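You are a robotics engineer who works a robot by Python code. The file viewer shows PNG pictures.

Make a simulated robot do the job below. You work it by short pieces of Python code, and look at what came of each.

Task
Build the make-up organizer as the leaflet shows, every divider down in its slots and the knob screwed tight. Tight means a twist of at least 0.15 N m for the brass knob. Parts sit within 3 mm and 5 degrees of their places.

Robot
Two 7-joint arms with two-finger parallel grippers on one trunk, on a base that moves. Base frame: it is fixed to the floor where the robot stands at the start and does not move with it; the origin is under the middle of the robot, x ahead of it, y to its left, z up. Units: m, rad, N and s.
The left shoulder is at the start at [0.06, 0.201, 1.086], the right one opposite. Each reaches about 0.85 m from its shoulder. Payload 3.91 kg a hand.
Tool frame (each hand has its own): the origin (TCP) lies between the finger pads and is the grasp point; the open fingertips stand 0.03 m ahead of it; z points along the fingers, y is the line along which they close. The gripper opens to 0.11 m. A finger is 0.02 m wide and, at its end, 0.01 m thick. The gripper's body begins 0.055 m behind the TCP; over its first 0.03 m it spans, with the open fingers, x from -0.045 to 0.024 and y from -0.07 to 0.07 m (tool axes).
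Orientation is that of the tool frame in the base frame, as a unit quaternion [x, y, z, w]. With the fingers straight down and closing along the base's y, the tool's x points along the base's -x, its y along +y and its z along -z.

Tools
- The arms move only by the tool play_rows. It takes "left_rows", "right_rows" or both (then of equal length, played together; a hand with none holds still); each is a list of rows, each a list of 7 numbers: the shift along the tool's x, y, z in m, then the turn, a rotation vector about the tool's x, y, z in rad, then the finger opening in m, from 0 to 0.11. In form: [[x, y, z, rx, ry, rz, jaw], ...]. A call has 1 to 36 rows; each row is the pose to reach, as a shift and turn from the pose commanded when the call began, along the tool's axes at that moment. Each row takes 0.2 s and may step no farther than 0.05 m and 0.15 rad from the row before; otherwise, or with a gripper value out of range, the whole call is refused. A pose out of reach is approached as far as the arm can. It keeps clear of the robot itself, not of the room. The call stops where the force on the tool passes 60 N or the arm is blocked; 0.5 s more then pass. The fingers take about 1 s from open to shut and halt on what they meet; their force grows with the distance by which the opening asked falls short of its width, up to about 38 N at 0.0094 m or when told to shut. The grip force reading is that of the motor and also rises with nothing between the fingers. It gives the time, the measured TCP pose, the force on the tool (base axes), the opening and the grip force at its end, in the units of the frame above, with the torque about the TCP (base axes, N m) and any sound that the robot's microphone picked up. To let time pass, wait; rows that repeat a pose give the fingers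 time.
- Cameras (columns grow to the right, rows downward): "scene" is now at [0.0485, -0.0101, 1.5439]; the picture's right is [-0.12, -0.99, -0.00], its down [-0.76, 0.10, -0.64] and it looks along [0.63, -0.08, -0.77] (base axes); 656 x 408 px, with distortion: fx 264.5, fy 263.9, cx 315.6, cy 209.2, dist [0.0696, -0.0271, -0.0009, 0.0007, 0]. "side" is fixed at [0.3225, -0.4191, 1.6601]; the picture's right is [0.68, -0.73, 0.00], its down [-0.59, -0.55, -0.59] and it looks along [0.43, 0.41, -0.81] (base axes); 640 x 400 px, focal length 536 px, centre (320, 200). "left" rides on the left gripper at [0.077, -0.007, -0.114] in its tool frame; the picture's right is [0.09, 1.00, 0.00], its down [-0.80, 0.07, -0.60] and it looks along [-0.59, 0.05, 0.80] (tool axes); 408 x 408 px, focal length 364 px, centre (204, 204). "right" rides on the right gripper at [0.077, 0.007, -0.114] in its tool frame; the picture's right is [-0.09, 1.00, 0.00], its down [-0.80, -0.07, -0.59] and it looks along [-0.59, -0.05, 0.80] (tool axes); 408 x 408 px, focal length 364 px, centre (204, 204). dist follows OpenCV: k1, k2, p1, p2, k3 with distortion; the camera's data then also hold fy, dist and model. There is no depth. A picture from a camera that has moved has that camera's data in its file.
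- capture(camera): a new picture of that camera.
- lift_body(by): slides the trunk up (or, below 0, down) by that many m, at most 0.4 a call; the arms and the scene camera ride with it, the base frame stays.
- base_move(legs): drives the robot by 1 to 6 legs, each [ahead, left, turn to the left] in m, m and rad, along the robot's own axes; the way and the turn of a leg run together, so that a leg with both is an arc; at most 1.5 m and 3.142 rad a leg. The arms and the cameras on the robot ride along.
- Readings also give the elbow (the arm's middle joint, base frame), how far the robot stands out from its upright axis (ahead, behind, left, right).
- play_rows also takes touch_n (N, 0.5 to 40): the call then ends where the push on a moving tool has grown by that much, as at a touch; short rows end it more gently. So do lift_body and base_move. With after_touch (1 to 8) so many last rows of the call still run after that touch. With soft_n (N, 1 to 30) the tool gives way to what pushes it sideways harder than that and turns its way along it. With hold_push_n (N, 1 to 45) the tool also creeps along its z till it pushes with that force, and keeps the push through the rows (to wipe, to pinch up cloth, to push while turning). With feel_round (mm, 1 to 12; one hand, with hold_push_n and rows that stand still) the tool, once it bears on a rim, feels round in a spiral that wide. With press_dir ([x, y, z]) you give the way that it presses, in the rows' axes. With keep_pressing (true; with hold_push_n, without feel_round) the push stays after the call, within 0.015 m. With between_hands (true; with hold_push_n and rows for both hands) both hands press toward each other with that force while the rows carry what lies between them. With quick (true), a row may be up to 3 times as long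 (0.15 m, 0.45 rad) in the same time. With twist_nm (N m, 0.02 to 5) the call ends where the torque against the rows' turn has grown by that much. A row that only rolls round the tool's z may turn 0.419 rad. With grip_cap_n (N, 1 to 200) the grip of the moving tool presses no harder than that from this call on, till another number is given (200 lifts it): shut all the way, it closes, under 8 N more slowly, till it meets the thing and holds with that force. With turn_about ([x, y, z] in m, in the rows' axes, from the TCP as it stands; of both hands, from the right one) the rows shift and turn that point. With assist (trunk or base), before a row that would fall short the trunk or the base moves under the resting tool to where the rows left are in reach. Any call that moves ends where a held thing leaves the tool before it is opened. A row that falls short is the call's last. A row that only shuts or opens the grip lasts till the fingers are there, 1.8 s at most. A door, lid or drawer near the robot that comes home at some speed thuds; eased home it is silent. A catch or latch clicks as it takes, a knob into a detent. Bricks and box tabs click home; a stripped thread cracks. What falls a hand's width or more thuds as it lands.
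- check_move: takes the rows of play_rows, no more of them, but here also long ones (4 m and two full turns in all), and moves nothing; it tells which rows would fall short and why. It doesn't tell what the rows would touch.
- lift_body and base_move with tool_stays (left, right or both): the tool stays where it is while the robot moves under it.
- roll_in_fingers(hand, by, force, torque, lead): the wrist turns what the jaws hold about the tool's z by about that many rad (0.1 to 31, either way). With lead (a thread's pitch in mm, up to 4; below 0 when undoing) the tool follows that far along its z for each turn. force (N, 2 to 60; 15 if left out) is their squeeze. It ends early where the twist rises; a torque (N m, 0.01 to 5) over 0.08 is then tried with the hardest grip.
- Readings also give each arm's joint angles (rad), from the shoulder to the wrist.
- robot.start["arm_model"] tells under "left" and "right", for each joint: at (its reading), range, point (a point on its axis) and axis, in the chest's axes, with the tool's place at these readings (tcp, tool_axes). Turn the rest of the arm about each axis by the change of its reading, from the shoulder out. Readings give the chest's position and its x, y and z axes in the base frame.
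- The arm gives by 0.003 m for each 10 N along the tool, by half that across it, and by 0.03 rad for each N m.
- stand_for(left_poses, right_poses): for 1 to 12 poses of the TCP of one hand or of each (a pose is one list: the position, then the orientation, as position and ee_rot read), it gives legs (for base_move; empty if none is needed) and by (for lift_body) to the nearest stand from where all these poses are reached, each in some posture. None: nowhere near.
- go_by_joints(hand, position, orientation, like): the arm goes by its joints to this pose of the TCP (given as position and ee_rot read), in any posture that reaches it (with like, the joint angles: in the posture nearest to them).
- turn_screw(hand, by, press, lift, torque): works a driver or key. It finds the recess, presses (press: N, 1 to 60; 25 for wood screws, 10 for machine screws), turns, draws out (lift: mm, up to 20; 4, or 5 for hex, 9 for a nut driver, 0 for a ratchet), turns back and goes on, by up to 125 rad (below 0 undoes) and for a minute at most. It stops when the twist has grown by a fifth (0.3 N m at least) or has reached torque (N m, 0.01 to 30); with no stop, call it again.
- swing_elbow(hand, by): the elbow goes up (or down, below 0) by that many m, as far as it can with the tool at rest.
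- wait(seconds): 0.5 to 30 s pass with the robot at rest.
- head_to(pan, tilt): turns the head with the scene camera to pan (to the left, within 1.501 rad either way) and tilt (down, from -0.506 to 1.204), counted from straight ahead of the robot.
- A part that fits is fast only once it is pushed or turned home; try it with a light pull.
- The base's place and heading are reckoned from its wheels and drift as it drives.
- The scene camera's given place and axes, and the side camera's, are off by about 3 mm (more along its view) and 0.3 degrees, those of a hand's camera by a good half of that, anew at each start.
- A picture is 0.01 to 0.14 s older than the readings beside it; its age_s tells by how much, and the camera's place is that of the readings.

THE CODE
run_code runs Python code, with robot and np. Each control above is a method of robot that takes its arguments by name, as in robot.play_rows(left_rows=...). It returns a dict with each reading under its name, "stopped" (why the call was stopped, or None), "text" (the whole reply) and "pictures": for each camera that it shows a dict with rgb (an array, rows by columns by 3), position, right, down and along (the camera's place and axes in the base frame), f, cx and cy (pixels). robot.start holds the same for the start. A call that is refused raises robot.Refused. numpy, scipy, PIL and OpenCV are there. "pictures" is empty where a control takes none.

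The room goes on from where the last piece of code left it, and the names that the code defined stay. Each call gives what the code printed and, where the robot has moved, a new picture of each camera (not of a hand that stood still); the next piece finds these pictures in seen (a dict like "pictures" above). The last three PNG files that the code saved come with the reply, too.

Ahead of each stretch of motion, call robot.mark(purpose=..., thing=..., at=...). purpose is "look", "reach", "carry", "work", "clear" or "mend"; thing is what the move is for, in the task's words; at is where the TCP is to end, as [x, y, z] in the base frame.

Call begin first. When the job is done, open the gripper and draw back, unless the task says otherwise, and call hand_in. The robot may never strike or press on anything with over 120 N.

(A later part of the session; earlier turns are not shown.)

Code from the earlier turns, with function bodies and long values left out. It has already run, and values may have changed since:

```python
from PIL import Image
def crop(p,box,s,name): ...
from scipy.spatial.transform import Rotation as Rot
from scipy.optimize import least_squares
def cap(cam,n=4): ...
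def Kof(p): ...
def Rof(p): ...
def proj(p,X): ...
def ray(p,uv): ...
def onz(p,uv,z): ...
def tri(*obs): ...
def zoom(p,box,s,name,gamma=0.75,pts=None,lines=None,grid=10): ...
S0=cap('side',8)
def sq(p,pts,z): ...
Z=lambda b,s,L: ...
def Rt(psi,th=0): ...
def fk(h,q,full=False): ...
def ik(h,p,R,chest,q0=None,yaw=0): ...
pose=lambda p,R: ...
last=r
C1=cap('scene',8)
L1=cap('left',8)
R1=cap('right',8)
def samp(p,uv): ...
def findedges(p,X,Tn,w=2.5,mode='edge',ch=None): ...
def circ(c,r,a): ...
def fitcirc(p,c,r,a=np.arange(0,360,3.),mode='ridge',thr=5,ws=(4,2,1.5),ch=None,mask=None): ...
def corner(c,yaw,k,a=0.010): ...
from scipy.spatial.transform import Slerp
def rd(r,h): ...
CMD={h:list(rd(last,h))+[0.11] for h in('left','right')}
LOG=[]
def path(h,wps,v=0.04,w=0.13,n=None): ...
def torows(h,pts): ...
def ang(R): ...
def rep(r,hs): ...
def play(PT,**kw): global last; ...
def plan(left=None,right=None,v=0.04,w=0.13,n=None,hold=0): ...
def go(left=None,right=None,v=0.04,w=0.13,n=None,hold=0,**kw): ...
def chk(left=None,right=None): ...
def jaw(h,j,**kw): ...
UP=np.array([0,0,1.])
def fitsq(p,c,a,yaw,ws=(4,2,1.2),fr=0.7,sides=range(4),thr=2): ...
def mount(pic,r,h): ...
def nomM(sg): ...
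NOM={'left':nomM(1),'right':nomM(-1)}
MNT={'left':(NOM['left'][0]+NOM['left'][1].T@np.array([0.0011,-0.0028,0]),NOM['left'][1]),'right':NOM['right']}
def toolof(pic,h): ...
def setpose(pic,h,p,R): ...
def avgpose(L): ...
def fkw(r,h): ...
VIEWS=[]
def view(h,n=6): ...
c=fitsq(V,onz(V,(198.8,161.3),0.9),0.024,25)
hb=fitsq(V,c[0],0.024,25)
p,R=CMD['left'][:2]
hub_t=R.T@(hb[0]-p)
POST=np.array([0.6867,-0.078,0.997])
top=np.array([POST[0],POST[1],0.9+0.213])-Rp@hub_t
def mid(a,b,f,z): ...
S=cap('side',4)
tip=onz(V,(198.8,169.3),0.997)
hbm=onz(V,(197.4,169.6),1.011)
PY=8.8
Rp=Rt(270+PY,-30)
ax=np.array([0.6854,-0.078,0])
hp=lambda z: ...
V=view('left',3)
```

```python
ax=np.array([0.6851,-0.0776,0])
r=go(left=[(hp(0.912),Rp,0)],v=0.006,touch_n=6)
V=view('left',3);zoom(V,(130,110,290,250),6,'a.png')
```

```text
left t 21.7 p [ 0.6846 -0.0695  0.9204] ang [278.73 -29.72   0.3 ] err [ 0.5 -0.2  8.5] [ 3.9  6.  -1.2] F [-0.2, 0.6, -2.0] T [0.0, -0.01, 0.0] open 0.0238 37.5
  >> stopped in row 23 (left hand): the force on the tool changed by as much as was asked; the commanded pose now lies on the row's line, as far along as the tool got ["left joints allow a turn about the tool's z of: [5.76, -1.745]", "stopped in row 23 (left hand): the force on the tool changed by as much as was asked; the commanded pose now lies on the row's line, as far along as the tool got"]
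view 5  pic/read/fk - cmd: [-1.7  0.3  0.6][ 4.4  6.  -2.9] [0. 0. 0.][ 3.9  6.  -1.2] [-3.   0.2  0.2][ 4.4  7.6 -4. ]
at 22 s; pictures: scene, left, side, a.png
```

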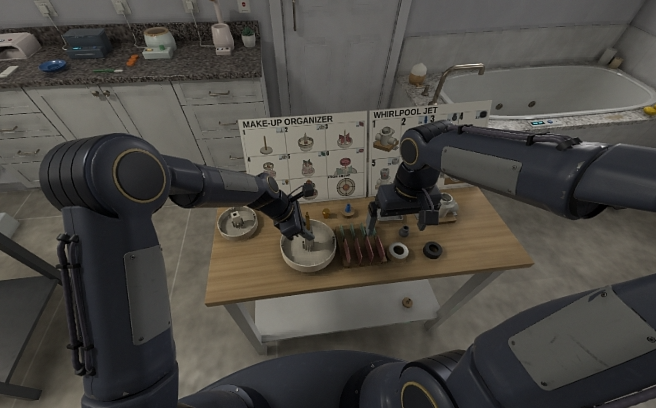

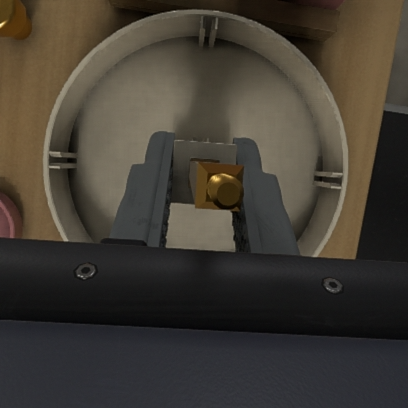

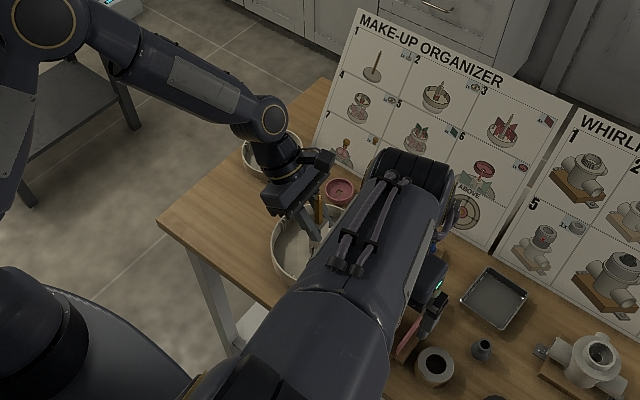

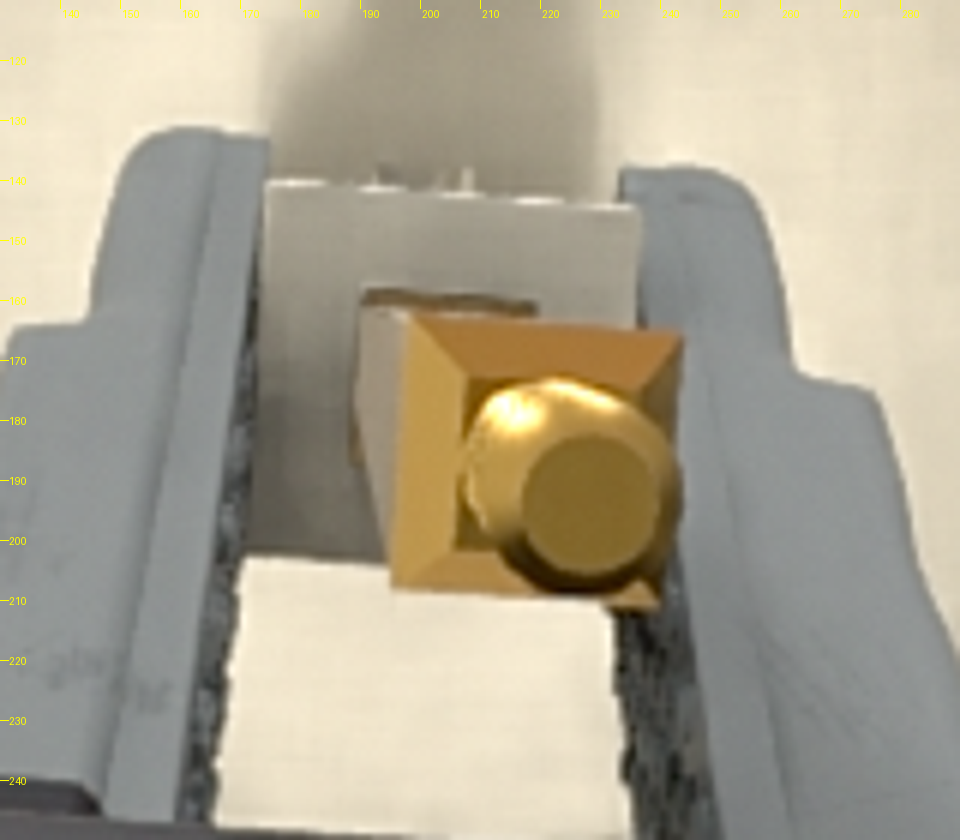

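```python
CMD['left'][0]=hp(0.9208);V=setpose(V,'left',*CMD['left'][:2]);VIEWS[-1]=V
print('hub',fitsq(V,onz(V,(203.5,173.5),0.9208),0.0237,8.8))
print('post',fitsq(V,onz(V,(219.3,186.5),0.978),0.010,8.8,ws=(2,1.5,1.2),fr=0.9))
print(sq(V,Z((130,110),6,[(407,313),(684,331),(659,611),(390,586)]),0.978))
for nm,pp in(('S0',S0),('L1',L1),('C1',C1)):
    for z in (0.815,0.82):
        c_,r_,e,m=fitcirc(pp,(0.688,-0.076,z),0.068,mode='edge',thr=15);print(nm,c_,r_,m)
c_,r_,e,m=fitcirc(S0,(0.688,-0.076,0.818),0.068,mode='edge',thr=15)
a=np.arange(0,361,3.)
zoom(S0,(275,215,365,300),12,'a.png',lines=[proj(S0,circ(c_-UP*d,r_,a)[0]) for d in(0,0.02)])
print(fitcirc(V,(0.685,-0.078,0.857),0.0835,a=np.arange(170,390,2.))[:2])
```

```text
hub (array([ 0.6858, -0.0774,  0.9208]), np.float64(0.02408), np.float64(5.1), 39, np.float64(0.119))
post (array([ 0.6839, -0.0769,  0.978 ]), np.float64(0.01017), np.float64(8.62), 51, np.float64(0.064))
(array([ 0.6839, -0.0769,  0.978 ]), array([0.0101, 0.0103, 0.01  , 0.01  ]), np.float64(8.759344956794271))
S0 [ 0.6876 -0.0735  0.815 ] 0.06551902699526099 0.20215766920544248
S0 [ 0.6854 -0.0756  0.82  ] 0.06513481239852517 0.19892291882533247
L1 [ 0.6884 -0.0779  0.815 ] 0.06631110234126388 0.13361226418227845
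L1 [ 0.6868 -0.0764  0.82  ] 0.06555449750959767 0.1320992354116729
C1 [ 0.6899 -0.0717  0.815 ] 0.06635914618513993 0.3411127366251959
C1 [ 0.6869 -0.0718  0.82  ] 0.06592820412595236 0.3275376974011812
(array([ 0.6852, -0.0777,  0.857 ]), np.float64(0.0830341739915049))
at 22 s; pictures: a.png
```

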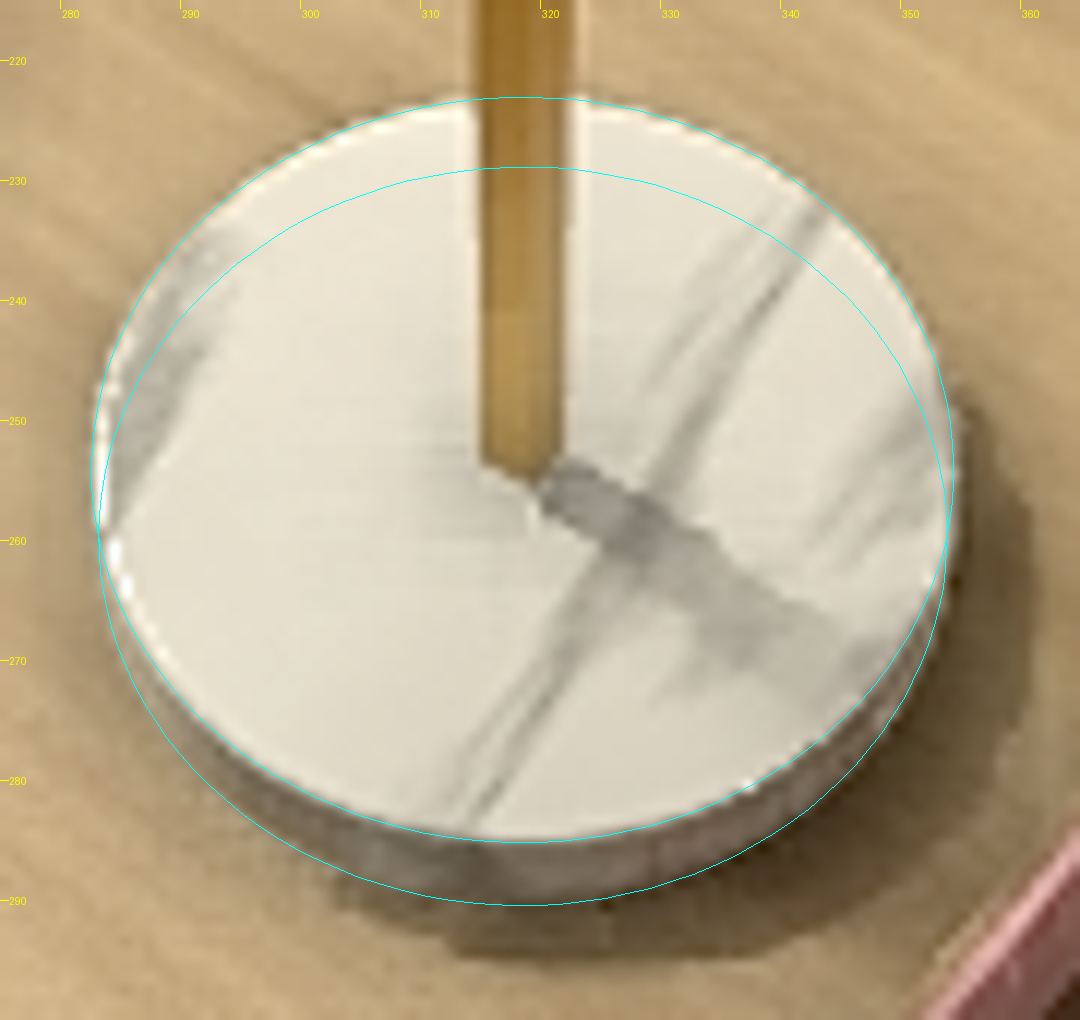

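```python
def play(PT,**kw):
    global last
    N=len(next(iter(PT.values())));m=int(np.ceil(N/36));sz=int(np.ceil(N/m))
    for a in range(0,N,sz):
        old={h:list(CMD[h]) for h in PT}
        r=robot.play_rows(**{h+'_rows':torows(h,PT[h][a:a+sz]) for h in PT},**kw);last=r
        for h in PT: CMD[h]=list(PT[h][a:a+sz][-1])
        rep(r,PT)
        for h in PT:
            if r['stopped']:
                seq=[old[h]]+PT[h][a:a+sz];x=rd(r,h)[0];best=None
                for s0,s1 in zip(seq[:-1],seq[1:]):
                    d=s1[0]-s0[0];t=np.clip((x-s0[0])@d/max(d@d,1e-12),0,1);q=s0[0]+t*d
                    if best is None or np.linalg.norm(q-x)<best[0]: best=(np.linalg.norm(q-x),q,Slerp([0,1],Rot.from_matrix([s0[1],s1[1]]))(t).as_matrix(),s1[2])
                CMD[h]=list(best[1:])
            LOG.append((h,list(CMD[h]),rd(r,h),r['stopped']))
        if r['stopped']: break
    return r
RV0=view('right')
pkR=Z((160,55),7,[(937,203),(913,683),(672,225),(676,703),(404,247),(436,721),(138,272),(204,742)])
grR=Z((160,55),7,[(892,738),(879,997),(668,754),(668,1014),(440,772),(458,1030),(215,790),(250,1046)])
PK=np.array([onz(RV0,u,0.860) for u in pkR]);print(PK)
zoom(RV0,(160,55,330,245),5,'b.png',pts=pkR+grR)
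def tcp(G,R,d=0.016): return np.array(G)-d*R[:,2]
Rr=Rt(185,-30);Gp=(PK[0]+PK[1])/2-UP*0.014;preR=tcp(Gp,Rr)+UP*0.06
dirv=lambda a:np.array([np.cos(np.radians(a)),np.sin(np.radians(a)),0])
AX=np.array([0.685,-0.0775,0])
for d in (8.8,98.8,278.8):
    R_=Rt(d+180,-30);chk(right=[(tcp(Gp,Rr),Rr,0.014),(tcp(AX+dirv(d)*0.047+UP*0.96,R_),R_,0),(tcp(AX+dirv(d)*0.047+UP*0.865,R_),R_,0)])
Rs=Rt(295.2,-30);Gs=np.array([0.7955,0.1588,0.863-0.014]);preS=tcp(Gs,Rs)+UP*0.06
robot.mark(purpose='clear',thing='large tray',at=list(preS))
r=jaw('left',0.042)
p,R=CMD['left'][:2]
r=go(left=[(p-R[:,2]*0.07,R,0.045)],v=0.03)
LV=view('left')
robot.mark(purpose='reach',thing='pink divider',at=list(tcp(Gp,Rr)))
r=go(left=[(p-R[:,2]*0.11+np.array([0.02,0.07,0]),Rt(285,-30),0.045),(preS,Rs,0.045)],right=[(preR,Rr,0.016)])
RV1=view('right');LS=view('left');zoom(RV1,(0,0,408,260),3.4,'a.png',grid=20)
```

```text
view 6  pic/read/fk - cmd: [ 1.  -1.   0.3][ 2.7 -0.  -1. ] [-0.  -0.7 -0.5][ 1.  -1.2  0.4] [-2.9 -1.2  0.7][ 0.9 -0.9  0.5]
[[ 0.6201 -0.195   0.86  ]
 [ 0.6884 -0.1886  0.86  ]
 [ 0.6228 -0.2282  0.86  ]
 [ 0.6915 -0.2221  0.86  ]
 [ 0.6255 -0.2622  0.86  ]
 [ 0.6944 -0.2563  0.86  ]
 [ 0.6287 -0.2964  0.86  ]
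 [ 0.6977 -0.2898  0.86  ]]
check: every row is in reach
check: right hand would fall short: row 11, 12, 13, 14, 15, 16, 17, 18, 19, 20, 21, 22, 23, 24 (row 11: the arm would meet the other arm; short by 0.016 m and 0.105 rad; the last pose is in reach with the trunk moved by 0.05 m; with assist the robot looks for a place from which the rows are in reach)
check: every row is in reach
left t 22.6 p [ 0.6847 -0.0694  0.9202] ang [278.71 -29.64   0.38] err [ 0.6 -0.1 -0.5] [ 5.2  7.4 -1.6] F [-0.3, 0.5, 0.3] T [0.01, 0.01, -0.01] open 0.0418 0.0
  >> None ['left_mean force: [0.09, 0.01, -1.03]', 'right_mean force: [0.1, -0.15, 0.36]', "left joints allow a turn about the tool's z of: [5.76, -1.745]"]
left t 23.9 p [ 0.6793 -0.0348  0.9802] ang [278.52 -29.99   0.18] err [ 0.6 -0.1 -1.1] [-0.3  3.2 -4.9] F [-0.1, -0.2, 0.0] T [0.03, -0.01, -0.01] open 0.0451 0.0
  >> None ["left joints allow a turn about the tool's z of: [5.76, -1.745]"]
view 7  pic/read/fk - cmd: [0.1 1.4 0.4][ 0.9  4.6 -2.6] [ 0.6 -0.1 -1.1][-0.3  3.2 -4.9] [-2.  -0.6  0.2][ 0.2  1.4 -3.9]
left t 26.7 p [0.793  0.1657 0.9222] ang [295.13 -30.07  -0.02] err [ 0.9 -0.3 -0.7] [-1.  -0.8 -1.3] F [0.5, 0.1, 1.1] T [-0.01, -0.04, 0.0] open 0.0451 0.1
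right t 26.7 p [ 0.6621 -0.1918  0.9206] ang [185.14 -29.92   0.31] err [-0.2 -0.7  0.7] [ 5.4 -0.9  2.4] F [0.2, 0.4, -0.1] T [-0.01, -0.01, -0.01] open 0.0163 0.0
  >> None ["left joints allow a turn about the tool's z of: [5.236, -1.745]", "right joints allow a turn about the tool's z of: [3.665, -3.84]"]
view 8  pic/read/fk - cmd: [1.  0.1 2. ][ 4.6 -3.   3.2] [-0.2 -0.7  0.7][ 5.4 -0.9  2.4] [-3.5 -1.3  2.8][ 3.6 -4.6  2.9]
view 9  pic/read/fk - cmd: [ 1.3 -0.1 -0.3][-1.7 -0.6 -1. ] [ 0.9 -0.3 -0.7][-1.  -0.8 -1.3] [-1.5 -1.9  0.4][-2.3 -1.3 -1.8]
at 27 s; pictures: scene, right, left, side, b.png, a.png
```

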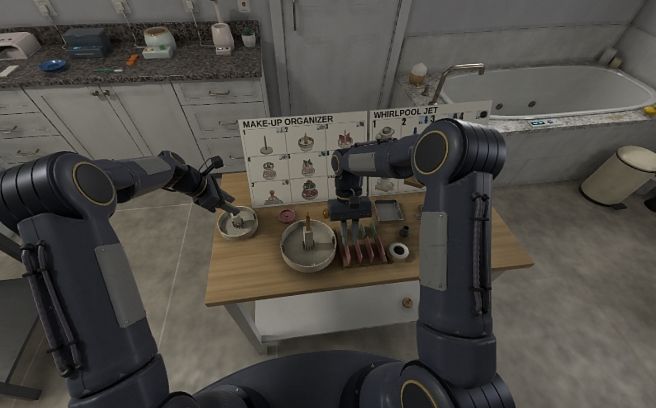

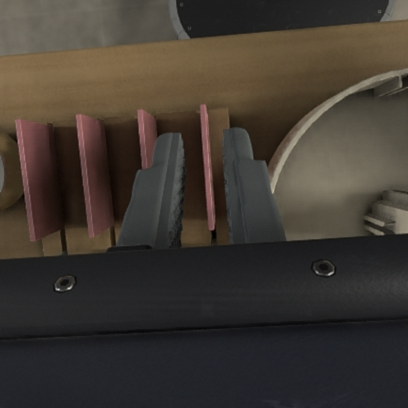

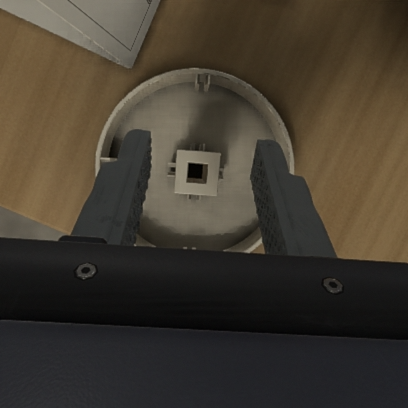

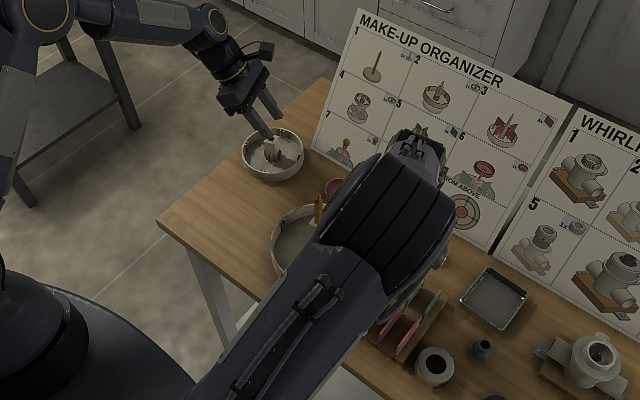

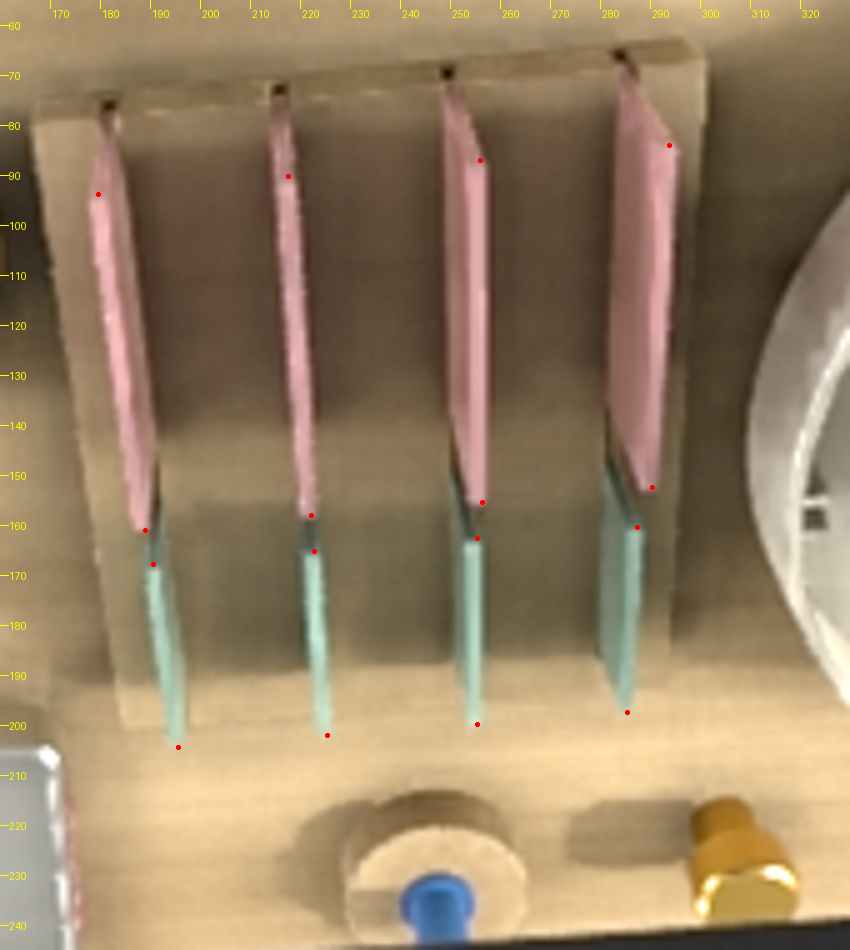

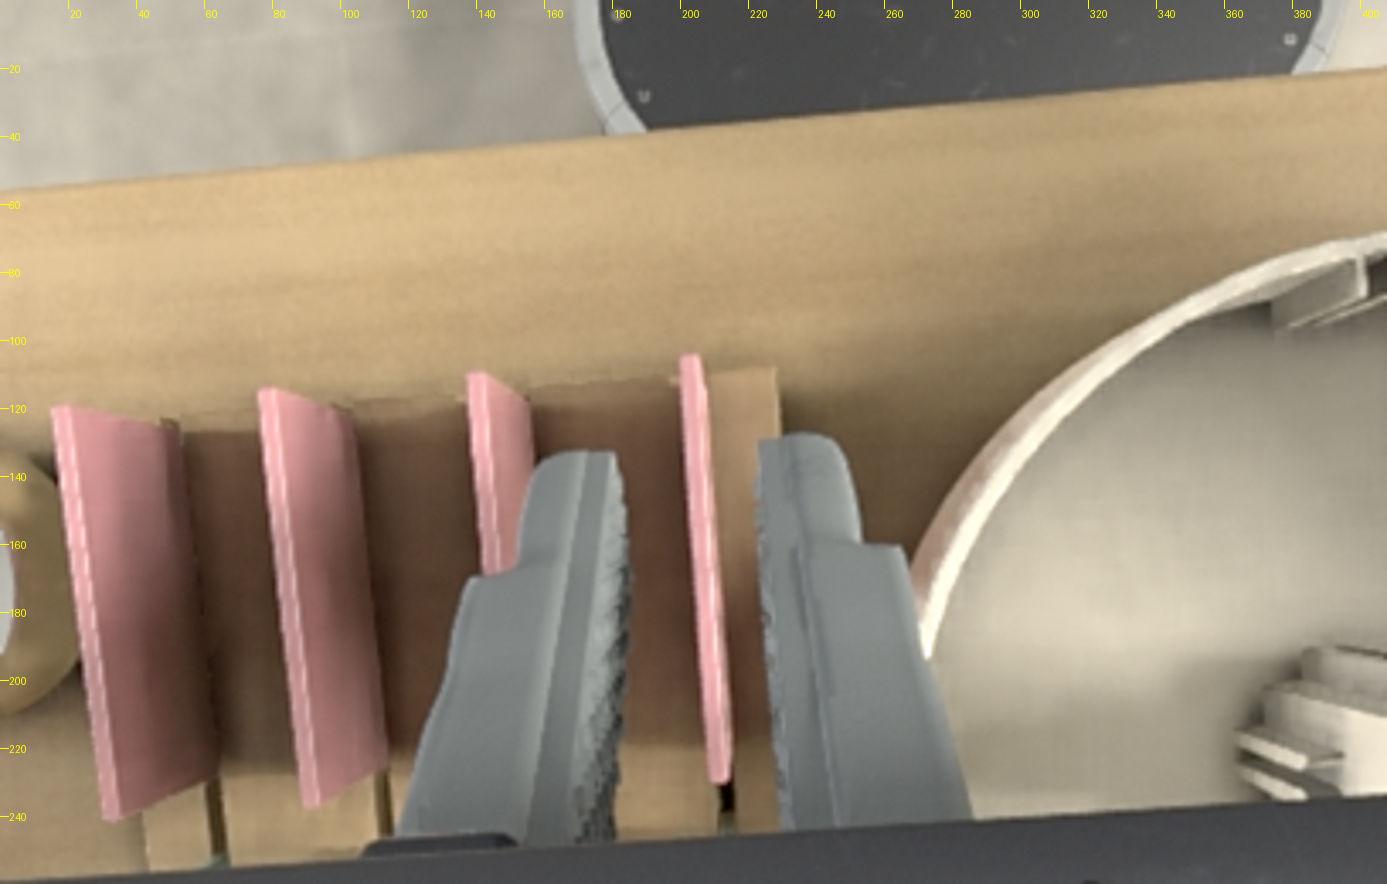

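```python
def tproj(h,X,M=None):
    t,Rc=(M or MNT)[h];c=(np.atleast_2d(X)-t)@Rc.T;return 363.8*c[:,:2]/c[:,2:]+204
for h in('left','right'): print(h,tproj(h,[[0.01,0,0.03],[0.01,-0.055,0.03],[0.01,0.055,0.03],[-0.01,-0.055,0.03],[-0.01,0.055,0.03]],NOM))
ims=[zoom(pp,b,10,'t.png') for pp,b in((L1,(50,110,100,180)),(L1,(305,130,355,200)),(R1,(55,130,105,200)),(R1,(312,105,362,175)))]
W=Image.new('RGB',(2000,700));[W.paste(im,(500*i,0)) for i,im in enumerate(ims)];W.save('a.png')
zoom(RV1,(130,95,260,245),8,'b.png')
zoom(LV,(60,0,340,240),5,'c.png')
```

```text
left [[206.037  130.0102]
 [ 75.6283 119.452 ]
 [331.7583 140.1889]
 [ 81.0083 160.9393]
 [319.1554 178.8472]]
right [[201.963  130.0102]
 [ 76.2417 140.1889]
 [332.3717 119.452 ]
 [ 88.8446 178.8472]
 [326.9917 160.9393]]
at 27 s; pictures: a.png, b.png, c.png
```

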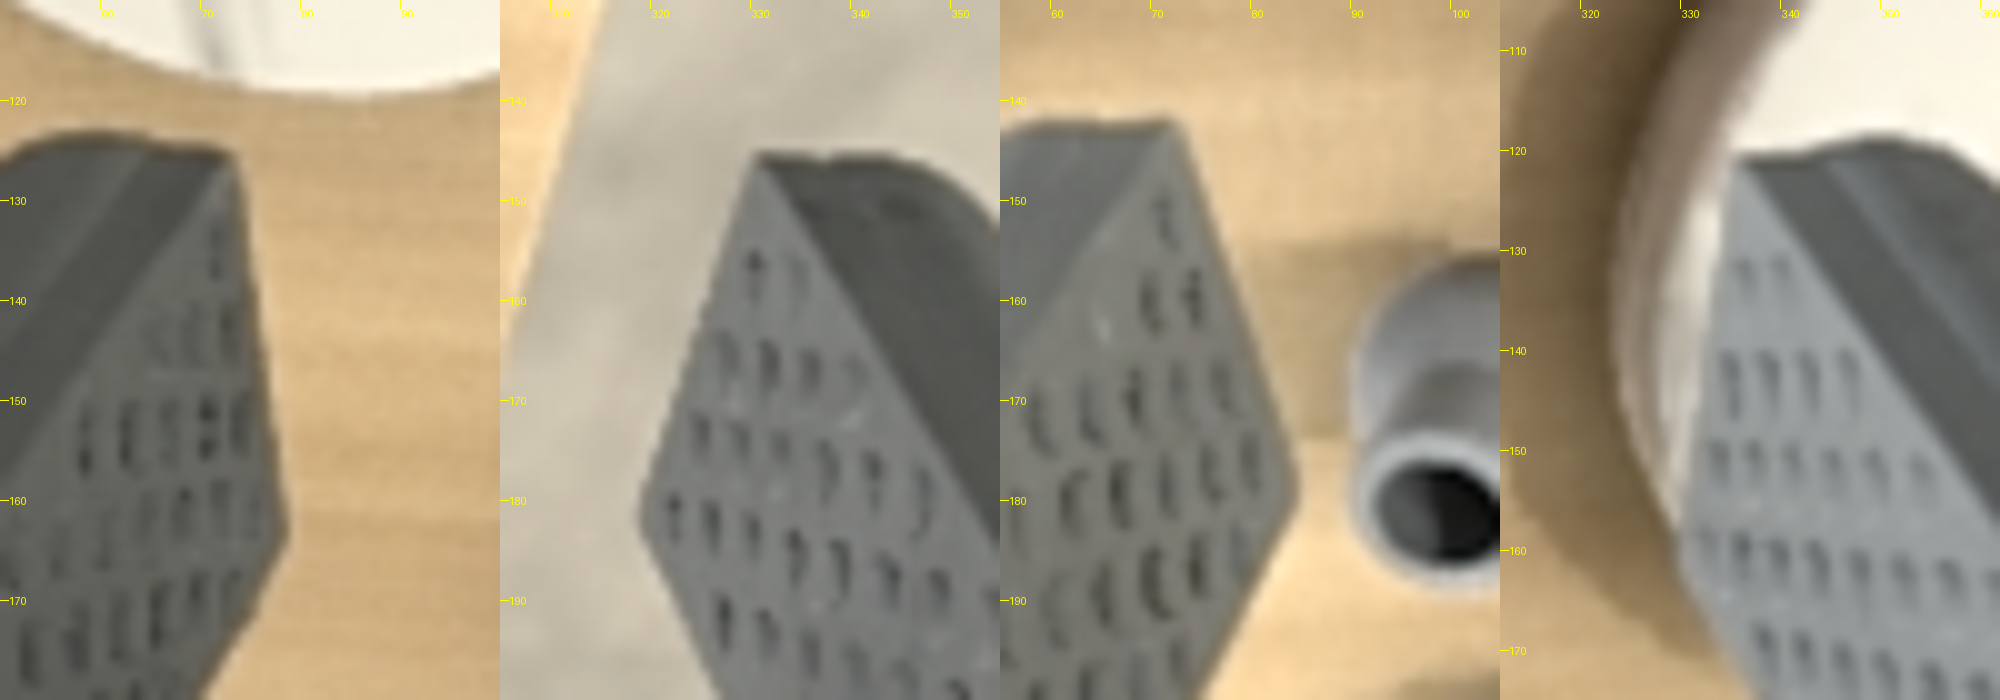

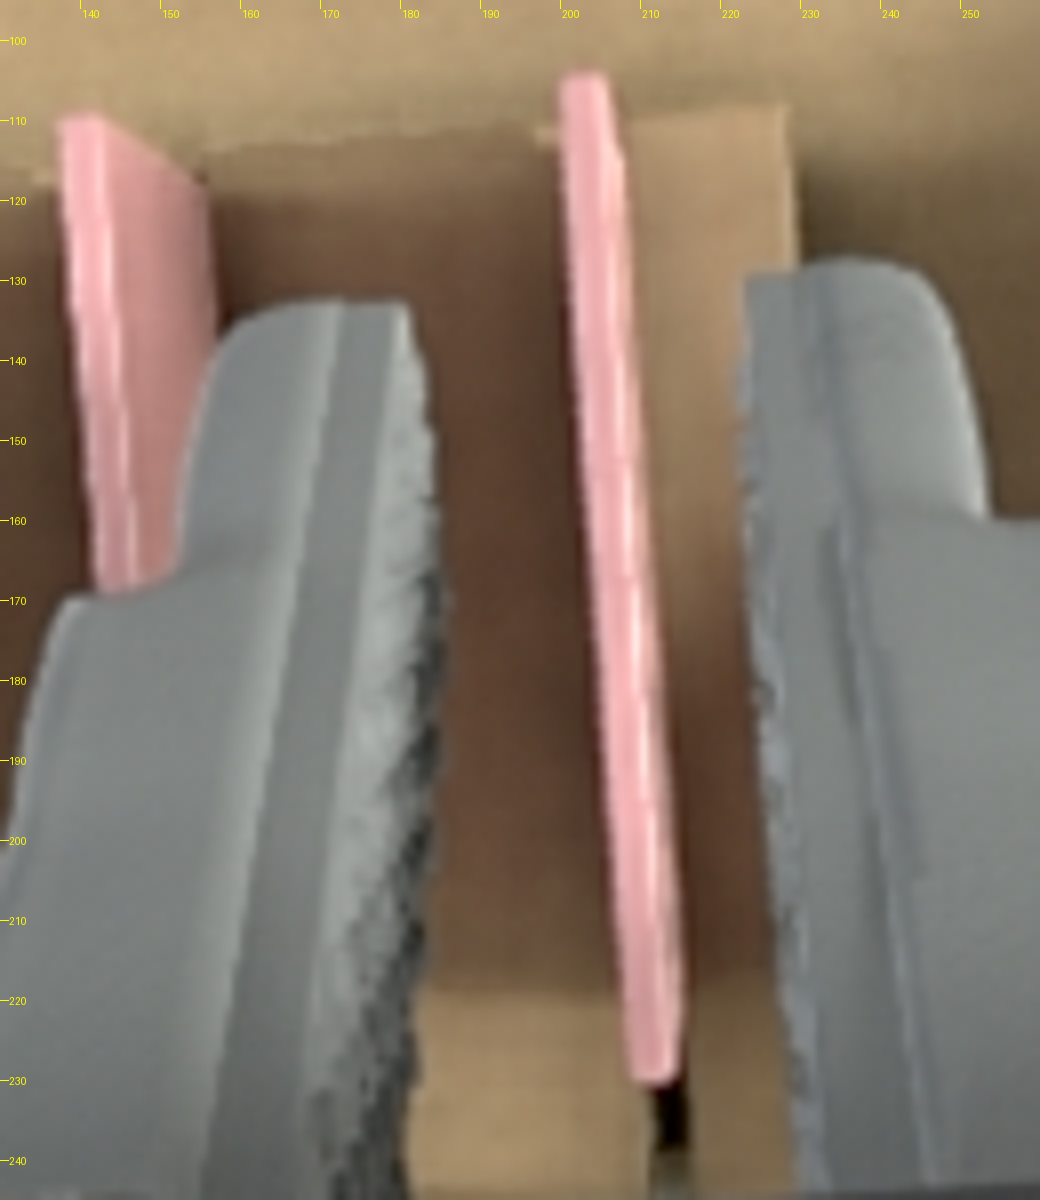

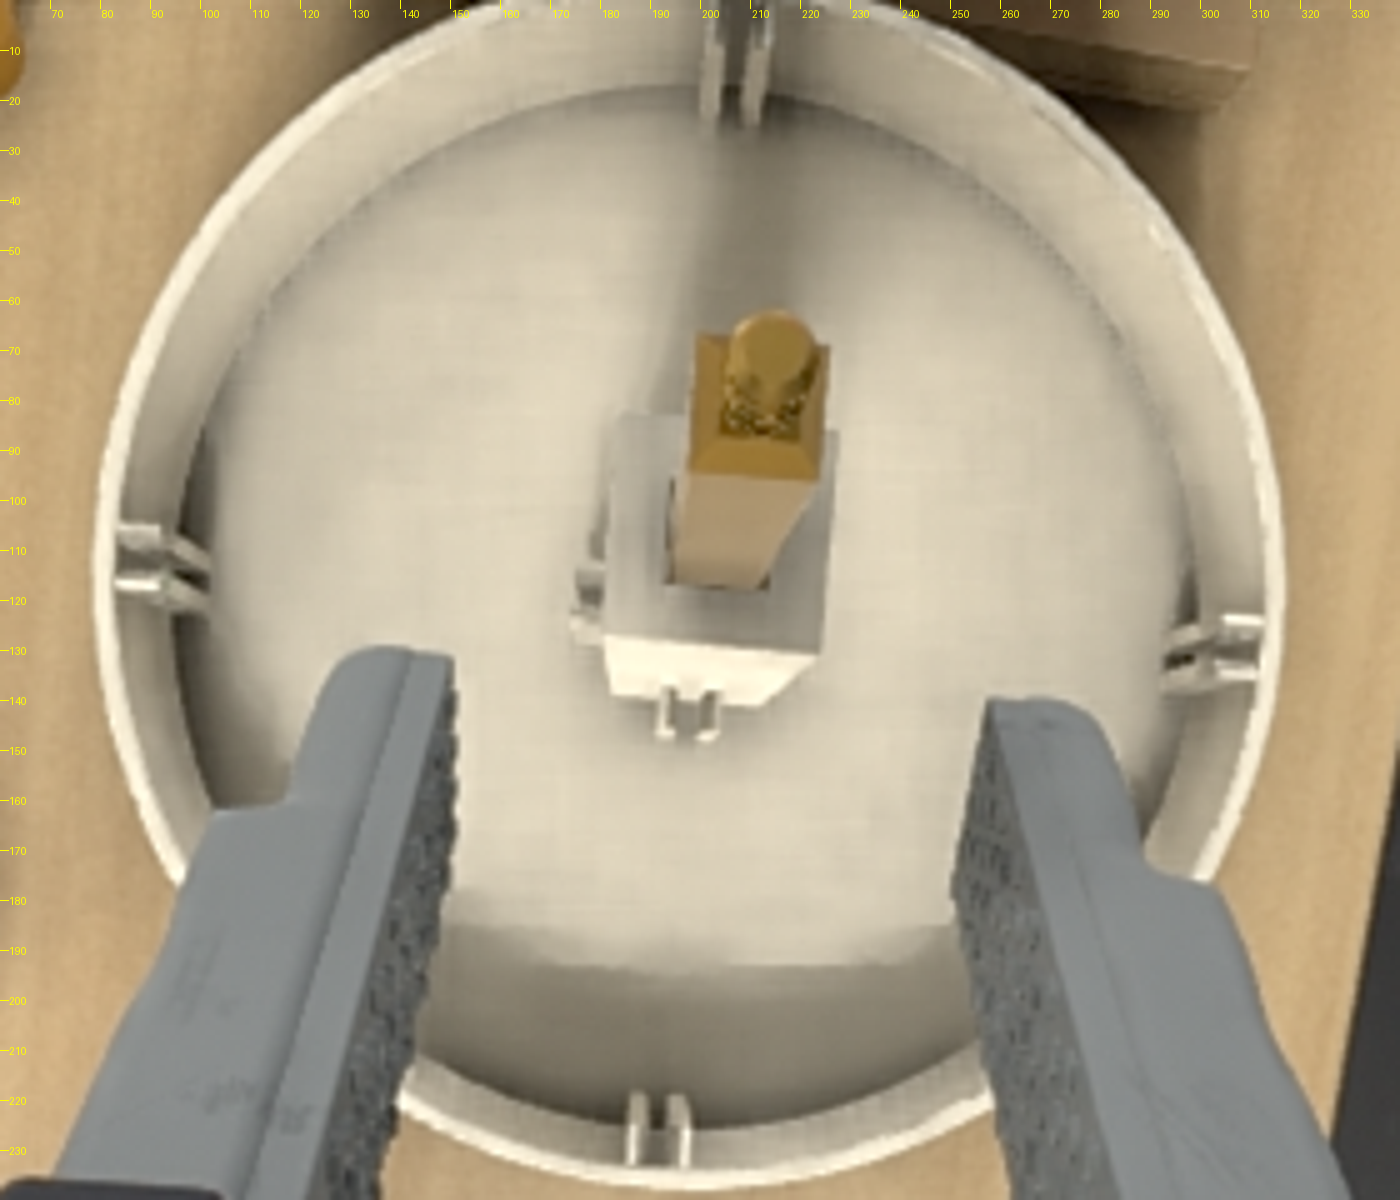

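```python
FT=np.array([[0.0095,-0.05585,0.03],[0.0095,0.05585,0.03],[-0.0095,-0.05585,0.03],[-0.0095,0.05585,0.03]])
obsF={'left':[(73.7,125.0),(330.3,145.0),(79,163.3),(318.6,181.7)],'right':[(72.8,142),(335,120.3),(85.2,179),(329.5,160.5)]}
MF={}
for h in obsF:
    s=least_squares(lambda v:(tproj(h,FT,{h:(NOM[h][0]+NOM[h][1].T@v*1e-3,NOM[h][1])})-obsF[h]).ravel(),[0,0,0.]);print(h,s.x,s.fun);MF[h]=(NOM[h][0]+NOM[h][1].T@s.x*1e-3,NOM[h][1])
MNT['right']=MF['right']
RV0=setpose(RV0,'right',*RV0['tool']);RV1=setpose(RV1,'right',*RV1['tool'])
e1=[(202.8,103.8),(211.6,230.6),(140.1,109.2),None,(79.0,114.2),(91.2,237.5),(17.8,119.3),(33,241.5)]
e0=[(293.4,84.2),(289.7,152.6),(255.4,87),(255.7,155.6),(217.2,90.4),(221.6,158.2),(179.4,94),(188.4,161.2)]
for a,b in zip(e0,e1):
    if b: print(tri((RV0,a),(RV1,b)),onz(RV1,b,0.858))
print('rim R1',fitcirc(RV1,(0.685,-0.078,0.856),0.0835,a=np.arange(192,272,1.))[:2])
print('rim L',fitcirc(LV,(0.685,-0.078,0.856),0.0835,a=np.arange(0,360,2.))[:2])
print('floor L',fitcirc(LV,(0.685,-0.078,0.822),0.082,a=np.arange(0,360,2.),mode='edge',ws=(3,2,1.5))[:2])
sl=np.array([onz(LV,u,0.856) for u in Z((60,0),5,[(140,527),(138,583),(1241,620),(1240,674),(633,1150),(685,1153)])]);print(sl)
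d=(sl[0]+sl[1]-sl[2]-sl[3]);print(np.degrees(np.arctan2(d[1],d[0])))
print([onz(LV,u,0.856) for u in Z((60,0),5,[(95,555),(115,556),(162,558),(1220,645),(1264,648),(1284,649)])])
print(tri((RV1,(51,122.5)),(RV0,(182,81))), onz(RV0,(182,81),0.811))
```

```text
left [ 0.657  -1.4347 -1.8633] [ 0.0476 -0.2236  0.0377  0.3533 -0.061   0.1676 -0.03   -0.3032]
right [ 0.2652 -0.4597  1.5321] [ 0.0029 -0.1672 -0.0428  0.3603 -0.0681 -0.1628  0.1088 -0.0569]
(array([ 0.6213, -0.1947,  0.8572]), [array([ 0.05, -0.03]), array([-0.08,  0.05])]) [ 0.6214 -0.1946  0.858 ]
(array([ 0.6894, -0.1889,  0.8578]), [array([-0.07,  0.05]), array([ 0.12, -0.1 ])]) [ 0.6895 -0.189   0.858 ]
(array([ 0.624 , -0.2284,  0.8565]), [array([-0.16,  0.12]), array([ 0.25, -0.19])]) [ 0.6243 -0.2282  0.858 ]
(array([ 0.627 , -0.2623,  0.856 ]), [array([ 0.08, -0.08]), array([-0.14,  0.11])]) [ 0.6272 -0.2614  0.858 ]
(array([ 0.6949, -0.2565,  0.8583]), [array([ 0.21, -0.28]), array([-0.43,  0.48])]) [ 0.6947 -0.2564  0.858 ]
(array([ 0.63  , -0.2964,  0.8563]), [array([ 0.12, -0.14]), array([-0.23,  0.2 ])]) [ 0.6301 -0.2953  0.858 ]
(array([ 0.6981, -0.29  ,  0.8583]), [array([ 0.26, -0.44]), array([-0.64,  0.73])]) [ 0.6977 -0.2898  0.858 ]
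rim R1 (array([ 0.6858, -0.0758,  0.856 ]), np.float64(0.08373363840046782))
rim L (array([ 0.685 , -0.0764,  0.856 ]), np.float64(0.08347661090904593))
floor L (array([ 0.685 , -0.0767,  0.822 ]), np.float64(0.08202570948106257))
[[ 0.7627 -0.0684  0.856 ]
 [ 0.7615 -0.0608  0.856 ]
 [ 0.6086 -0.092   0.856 ]
 [ 0.6068 -0.0846  0.856 ]
 [ 0.6764  0.0022  0.856 ]
 [ 0.6689  0.001   0.856 ]]
8.730015691494684
[array([ 0.7679, -0.0632,  0.856 ]), array([ 0.7653, -0.0637,  0.856 ]), array([ 0.7589, -0.065 ,  0.856 ]), array([ 0.6107, -0.0879,  0.856 ]), array([ 0.6043, -0.089 ,  0.856 ]), array([ 0.6015, -0.0895,  0.856 ])]
(array([ 0.6287, -0.295 ,  0.8214]), [array([-1.46,  1.21]), array([ 0.84, -0.93])]) [ 0.6329 -0.2965  0.811 ]
at 27 s; pictures: none, as the robot has not moved
```

```python
Rr=Rt(184.8,-30);Gp=np.array([0.6554,-0.1918,0.8575-0.014]);T=tcp(Gp,Rr)
robot.mark(purpose='reach',thing='pink divider',at=list(T))
go(right=[(T,Rr,0.013)],v=0.02);Va=view('right',3)
jaw('right',0.0);Vb=view('right',3)
AXR=np.array([0.6856,-0.076,0]);d=8.7;Rd=Rt(d+180,-30)
H=tcp(AXR+dirv(d)*0.049+UP*(Gp[2]+0.066),Rd)
robot.mark(purpose='carry',thing='pink divider',at=list(H-UP*0.045))
go(right=[(T+UP*0.035,Rr,0),(T+np.array([0.03,0.008,0.075]),Rr,0),(H+np.array([0.010,-0.045,0.012]),Rd,0),(H,Rd,0)],v=0.03)
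V=view('right');zoom(V,(0,0,408,260),3.4,'a.png',grid=20)
ims=[zoom(pp,(160,60,260,250),5,'t.png') for pp in(Va,Vb,V)]
def side_by(ims,name):
    W=Image.new('RGB',(sum(i.width for i in ims),max(i.height for i in ims)));x=0
    for im in ims: W.paste(im,(x,0));x+=im.width
    W.save(name)
import os;os.remove('t.png')
side_by(ims,'b.png')
```

```text
right t 28.0 p [ 0.6637 -0.1915  0.8579] ang [184.69 -30.26   0.2 ] err [ 0.3 -0.4  0.5] [ 3.1  4.8 -1.9] F [-0.6, -0.3, -1.1] T [0.02, 0.03, -0.01] open 0.0131 0.0
  >> None ["right joints allow a turn about the tool's z of: [3.491, -3.665]"]
view 10  pic/read/fk - cmd: [ 0.2 -0.1  0.3][ 0.5  4.3 -3.4] [ 0.3 -0.4  0.5][ 3.1  4.8 -1.9] [-3.8 -1.   1.6][ 2.   2.5 -0.5]
right t 28.8 p [ 0.6637 -0.1911  0.8584] ang [184.69 -30.26   0.2 ] err [0.3 0.  1. ] [ 3.1  4.8 -1.9] F [-0.2, 0.6, -0.2] T [-0.03, 0.01, 0.0] open 0.002 38.2
  >> None ['left_mean force: [0.17, -0.13, -0.25]', 'right_mean force: [0.15, 0.14, -0.04]', "right joints allow a turn about the tool's z of: [3.491, -3.665]"]
view 11  pic/read/fk - cmd: [0.2 0.2 0.7][ 0.3  5.1 -3.3] [0.3 0.  1. ][ 3.1  4.8 -1.9] [-3.6 -0.5  2.6][ 3.3  1.9 -1.5]
right t 31.4 p [ 0.7414 -0.0677  0.9238] ang [188.77 -30.24   0.11] err [-0.5 -0.3  0.4] [1.3 4.4 1.2] F [-0.7, -0.3, -0.2] T [-0.03, 0.02, 0.01] open 0.002 37.6
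  >> None ["right joints allow a turn about the tool's z of: [2.967, -3.491]"]
view 12  pic/read/fk - cmd: [-0.5  0.2  0.5][-0.   2.7  0.8] [-0.5 -0.3  0.4][1.3 4.4 1.2] [-3.7 -1.5  2.2][0.8 0.5 0.6]
at 31 s; pictures: scene, right, side, a.png, b.png
```

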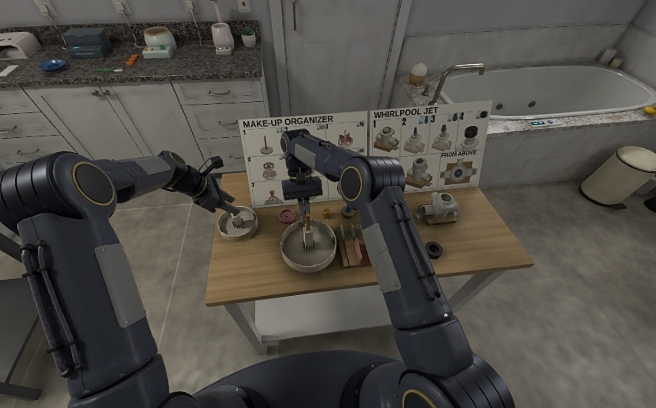

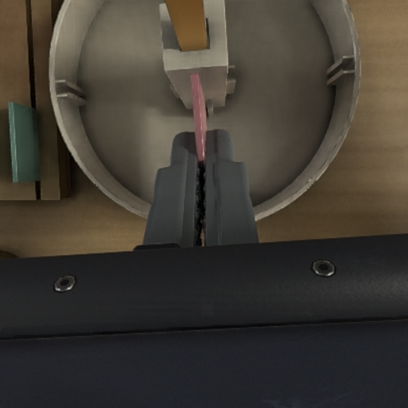

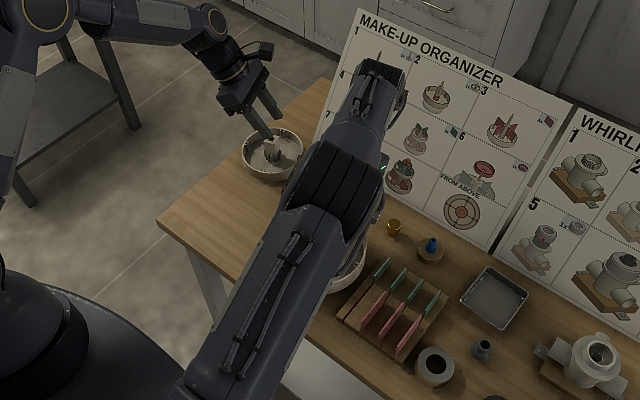

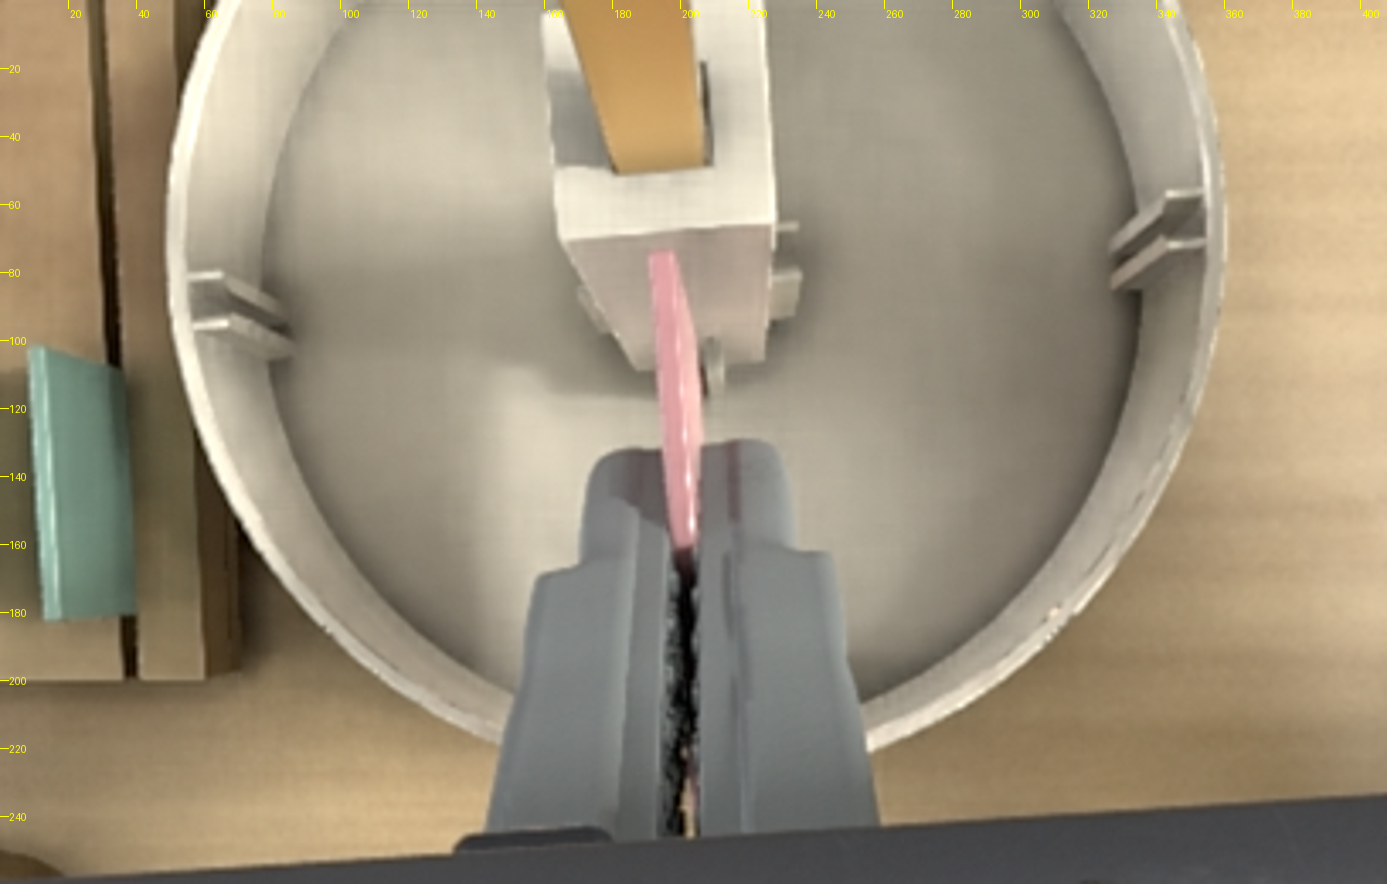

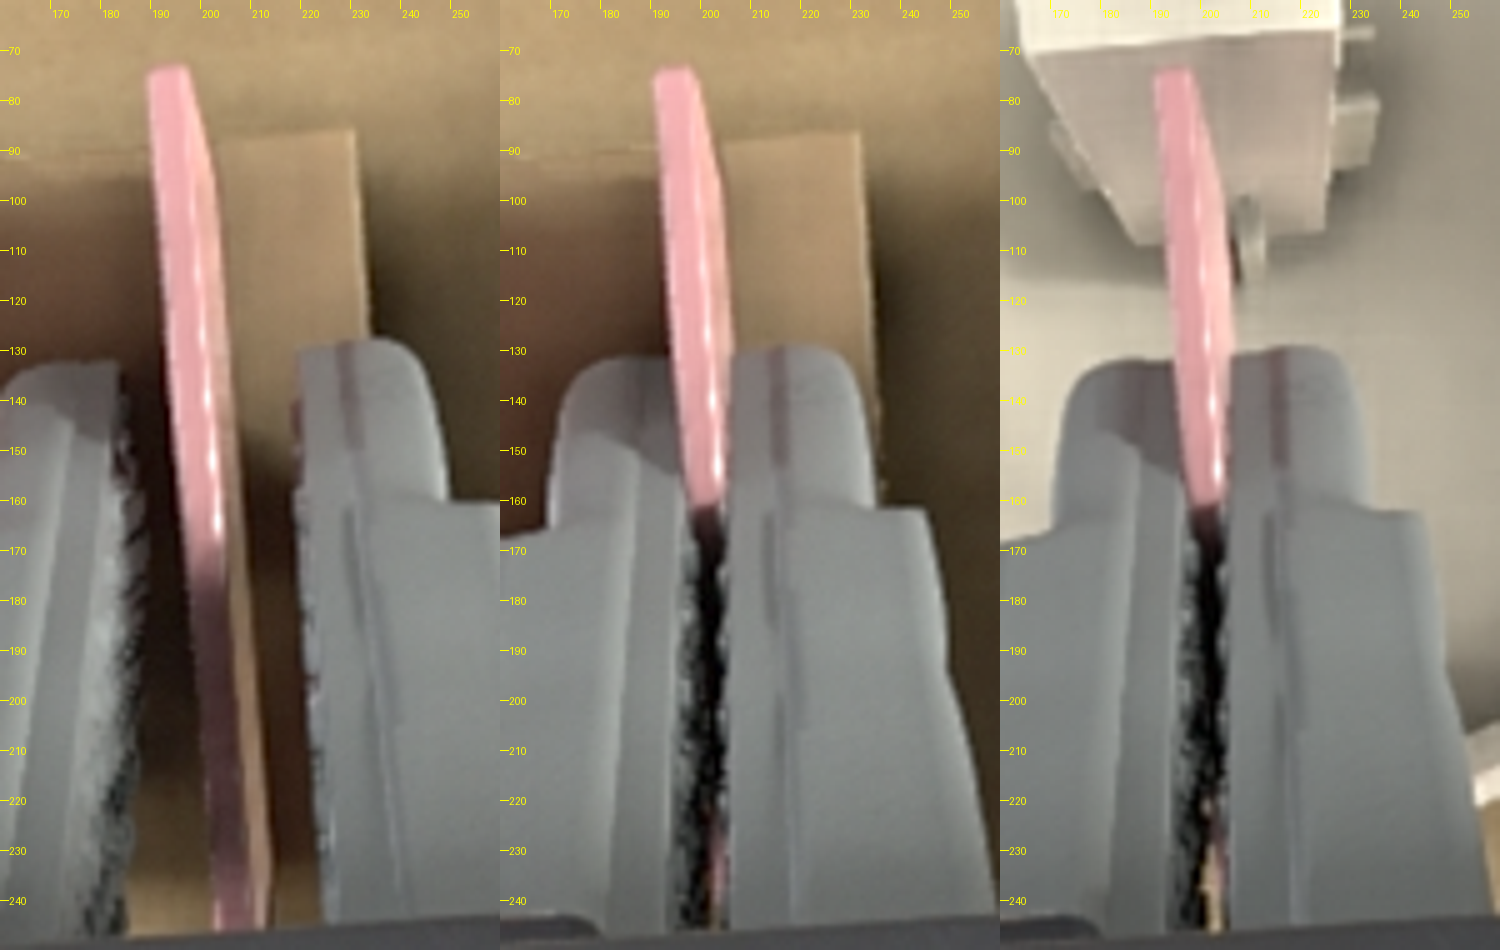

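```python
def notfinger(e): return (e[:,1]<232)&~((e[:,0]>135)&(e[:,0]<270)&(e[:,1]>120))
def rim(V,c,r=0.0835):
    c_,r_,e,m=fitcirc(V,c,r,a=np.arange(0,360,1.5),mask=notfinger);return c_,round(r_,5),len(e),round(m,2)
def rimedge(V,c,r=0.085):
    c_,r_,e,m=fitcirc(V,c,r,a=np.arange(0,360,1.5),mask=notfinger,mode='edge',ws=(2.5,2,1.5),thr=12);return c_,round(r_,5),len(e),round(m,2)
c=rim(V,AXR+UP*0.856);print(c,rimedge(V,c[0]))
def loc(X,d,ax): X=np.array(X)-ax;return np.round([X@dirv(d)*1e3,X@dirv(d+90)*1e3],2)
print('hub corners',[loc(onz(V,u,0.92),d,AXR) for u in((164.3,70.6),(228.2,65.6))])
print('div end',loc(onz(V,(194.5,73.6),0.9235),d,AXR))
sl=[onz(V,u,0.856) for u in Z((0,0),3.4,[(206,274),(210,326),(1183,193),(1187,244)])];print([loc(x,d,AXR) for x in sl])
```

```text
(array([ 0.6861, -0.0752,  0.856 ]), np.float64(0.08376), 105, np.float64(0.08)) (array([ 0.6864, -0.0754,  0.856 ]), np.float64(0.08427), 113, np.float64(0.06))
hub corners [array([ 12.09, -11.25]), array([12.36, 12.43])]
div end [14.96  0.02]
[array([ -3.78, -77.24]), array([  4.4 , -77.57]), array([-2.77, 78.15]), array([ 4.94, 78.52])]
at 31 s; pictures: none, as the robot has not moved
```

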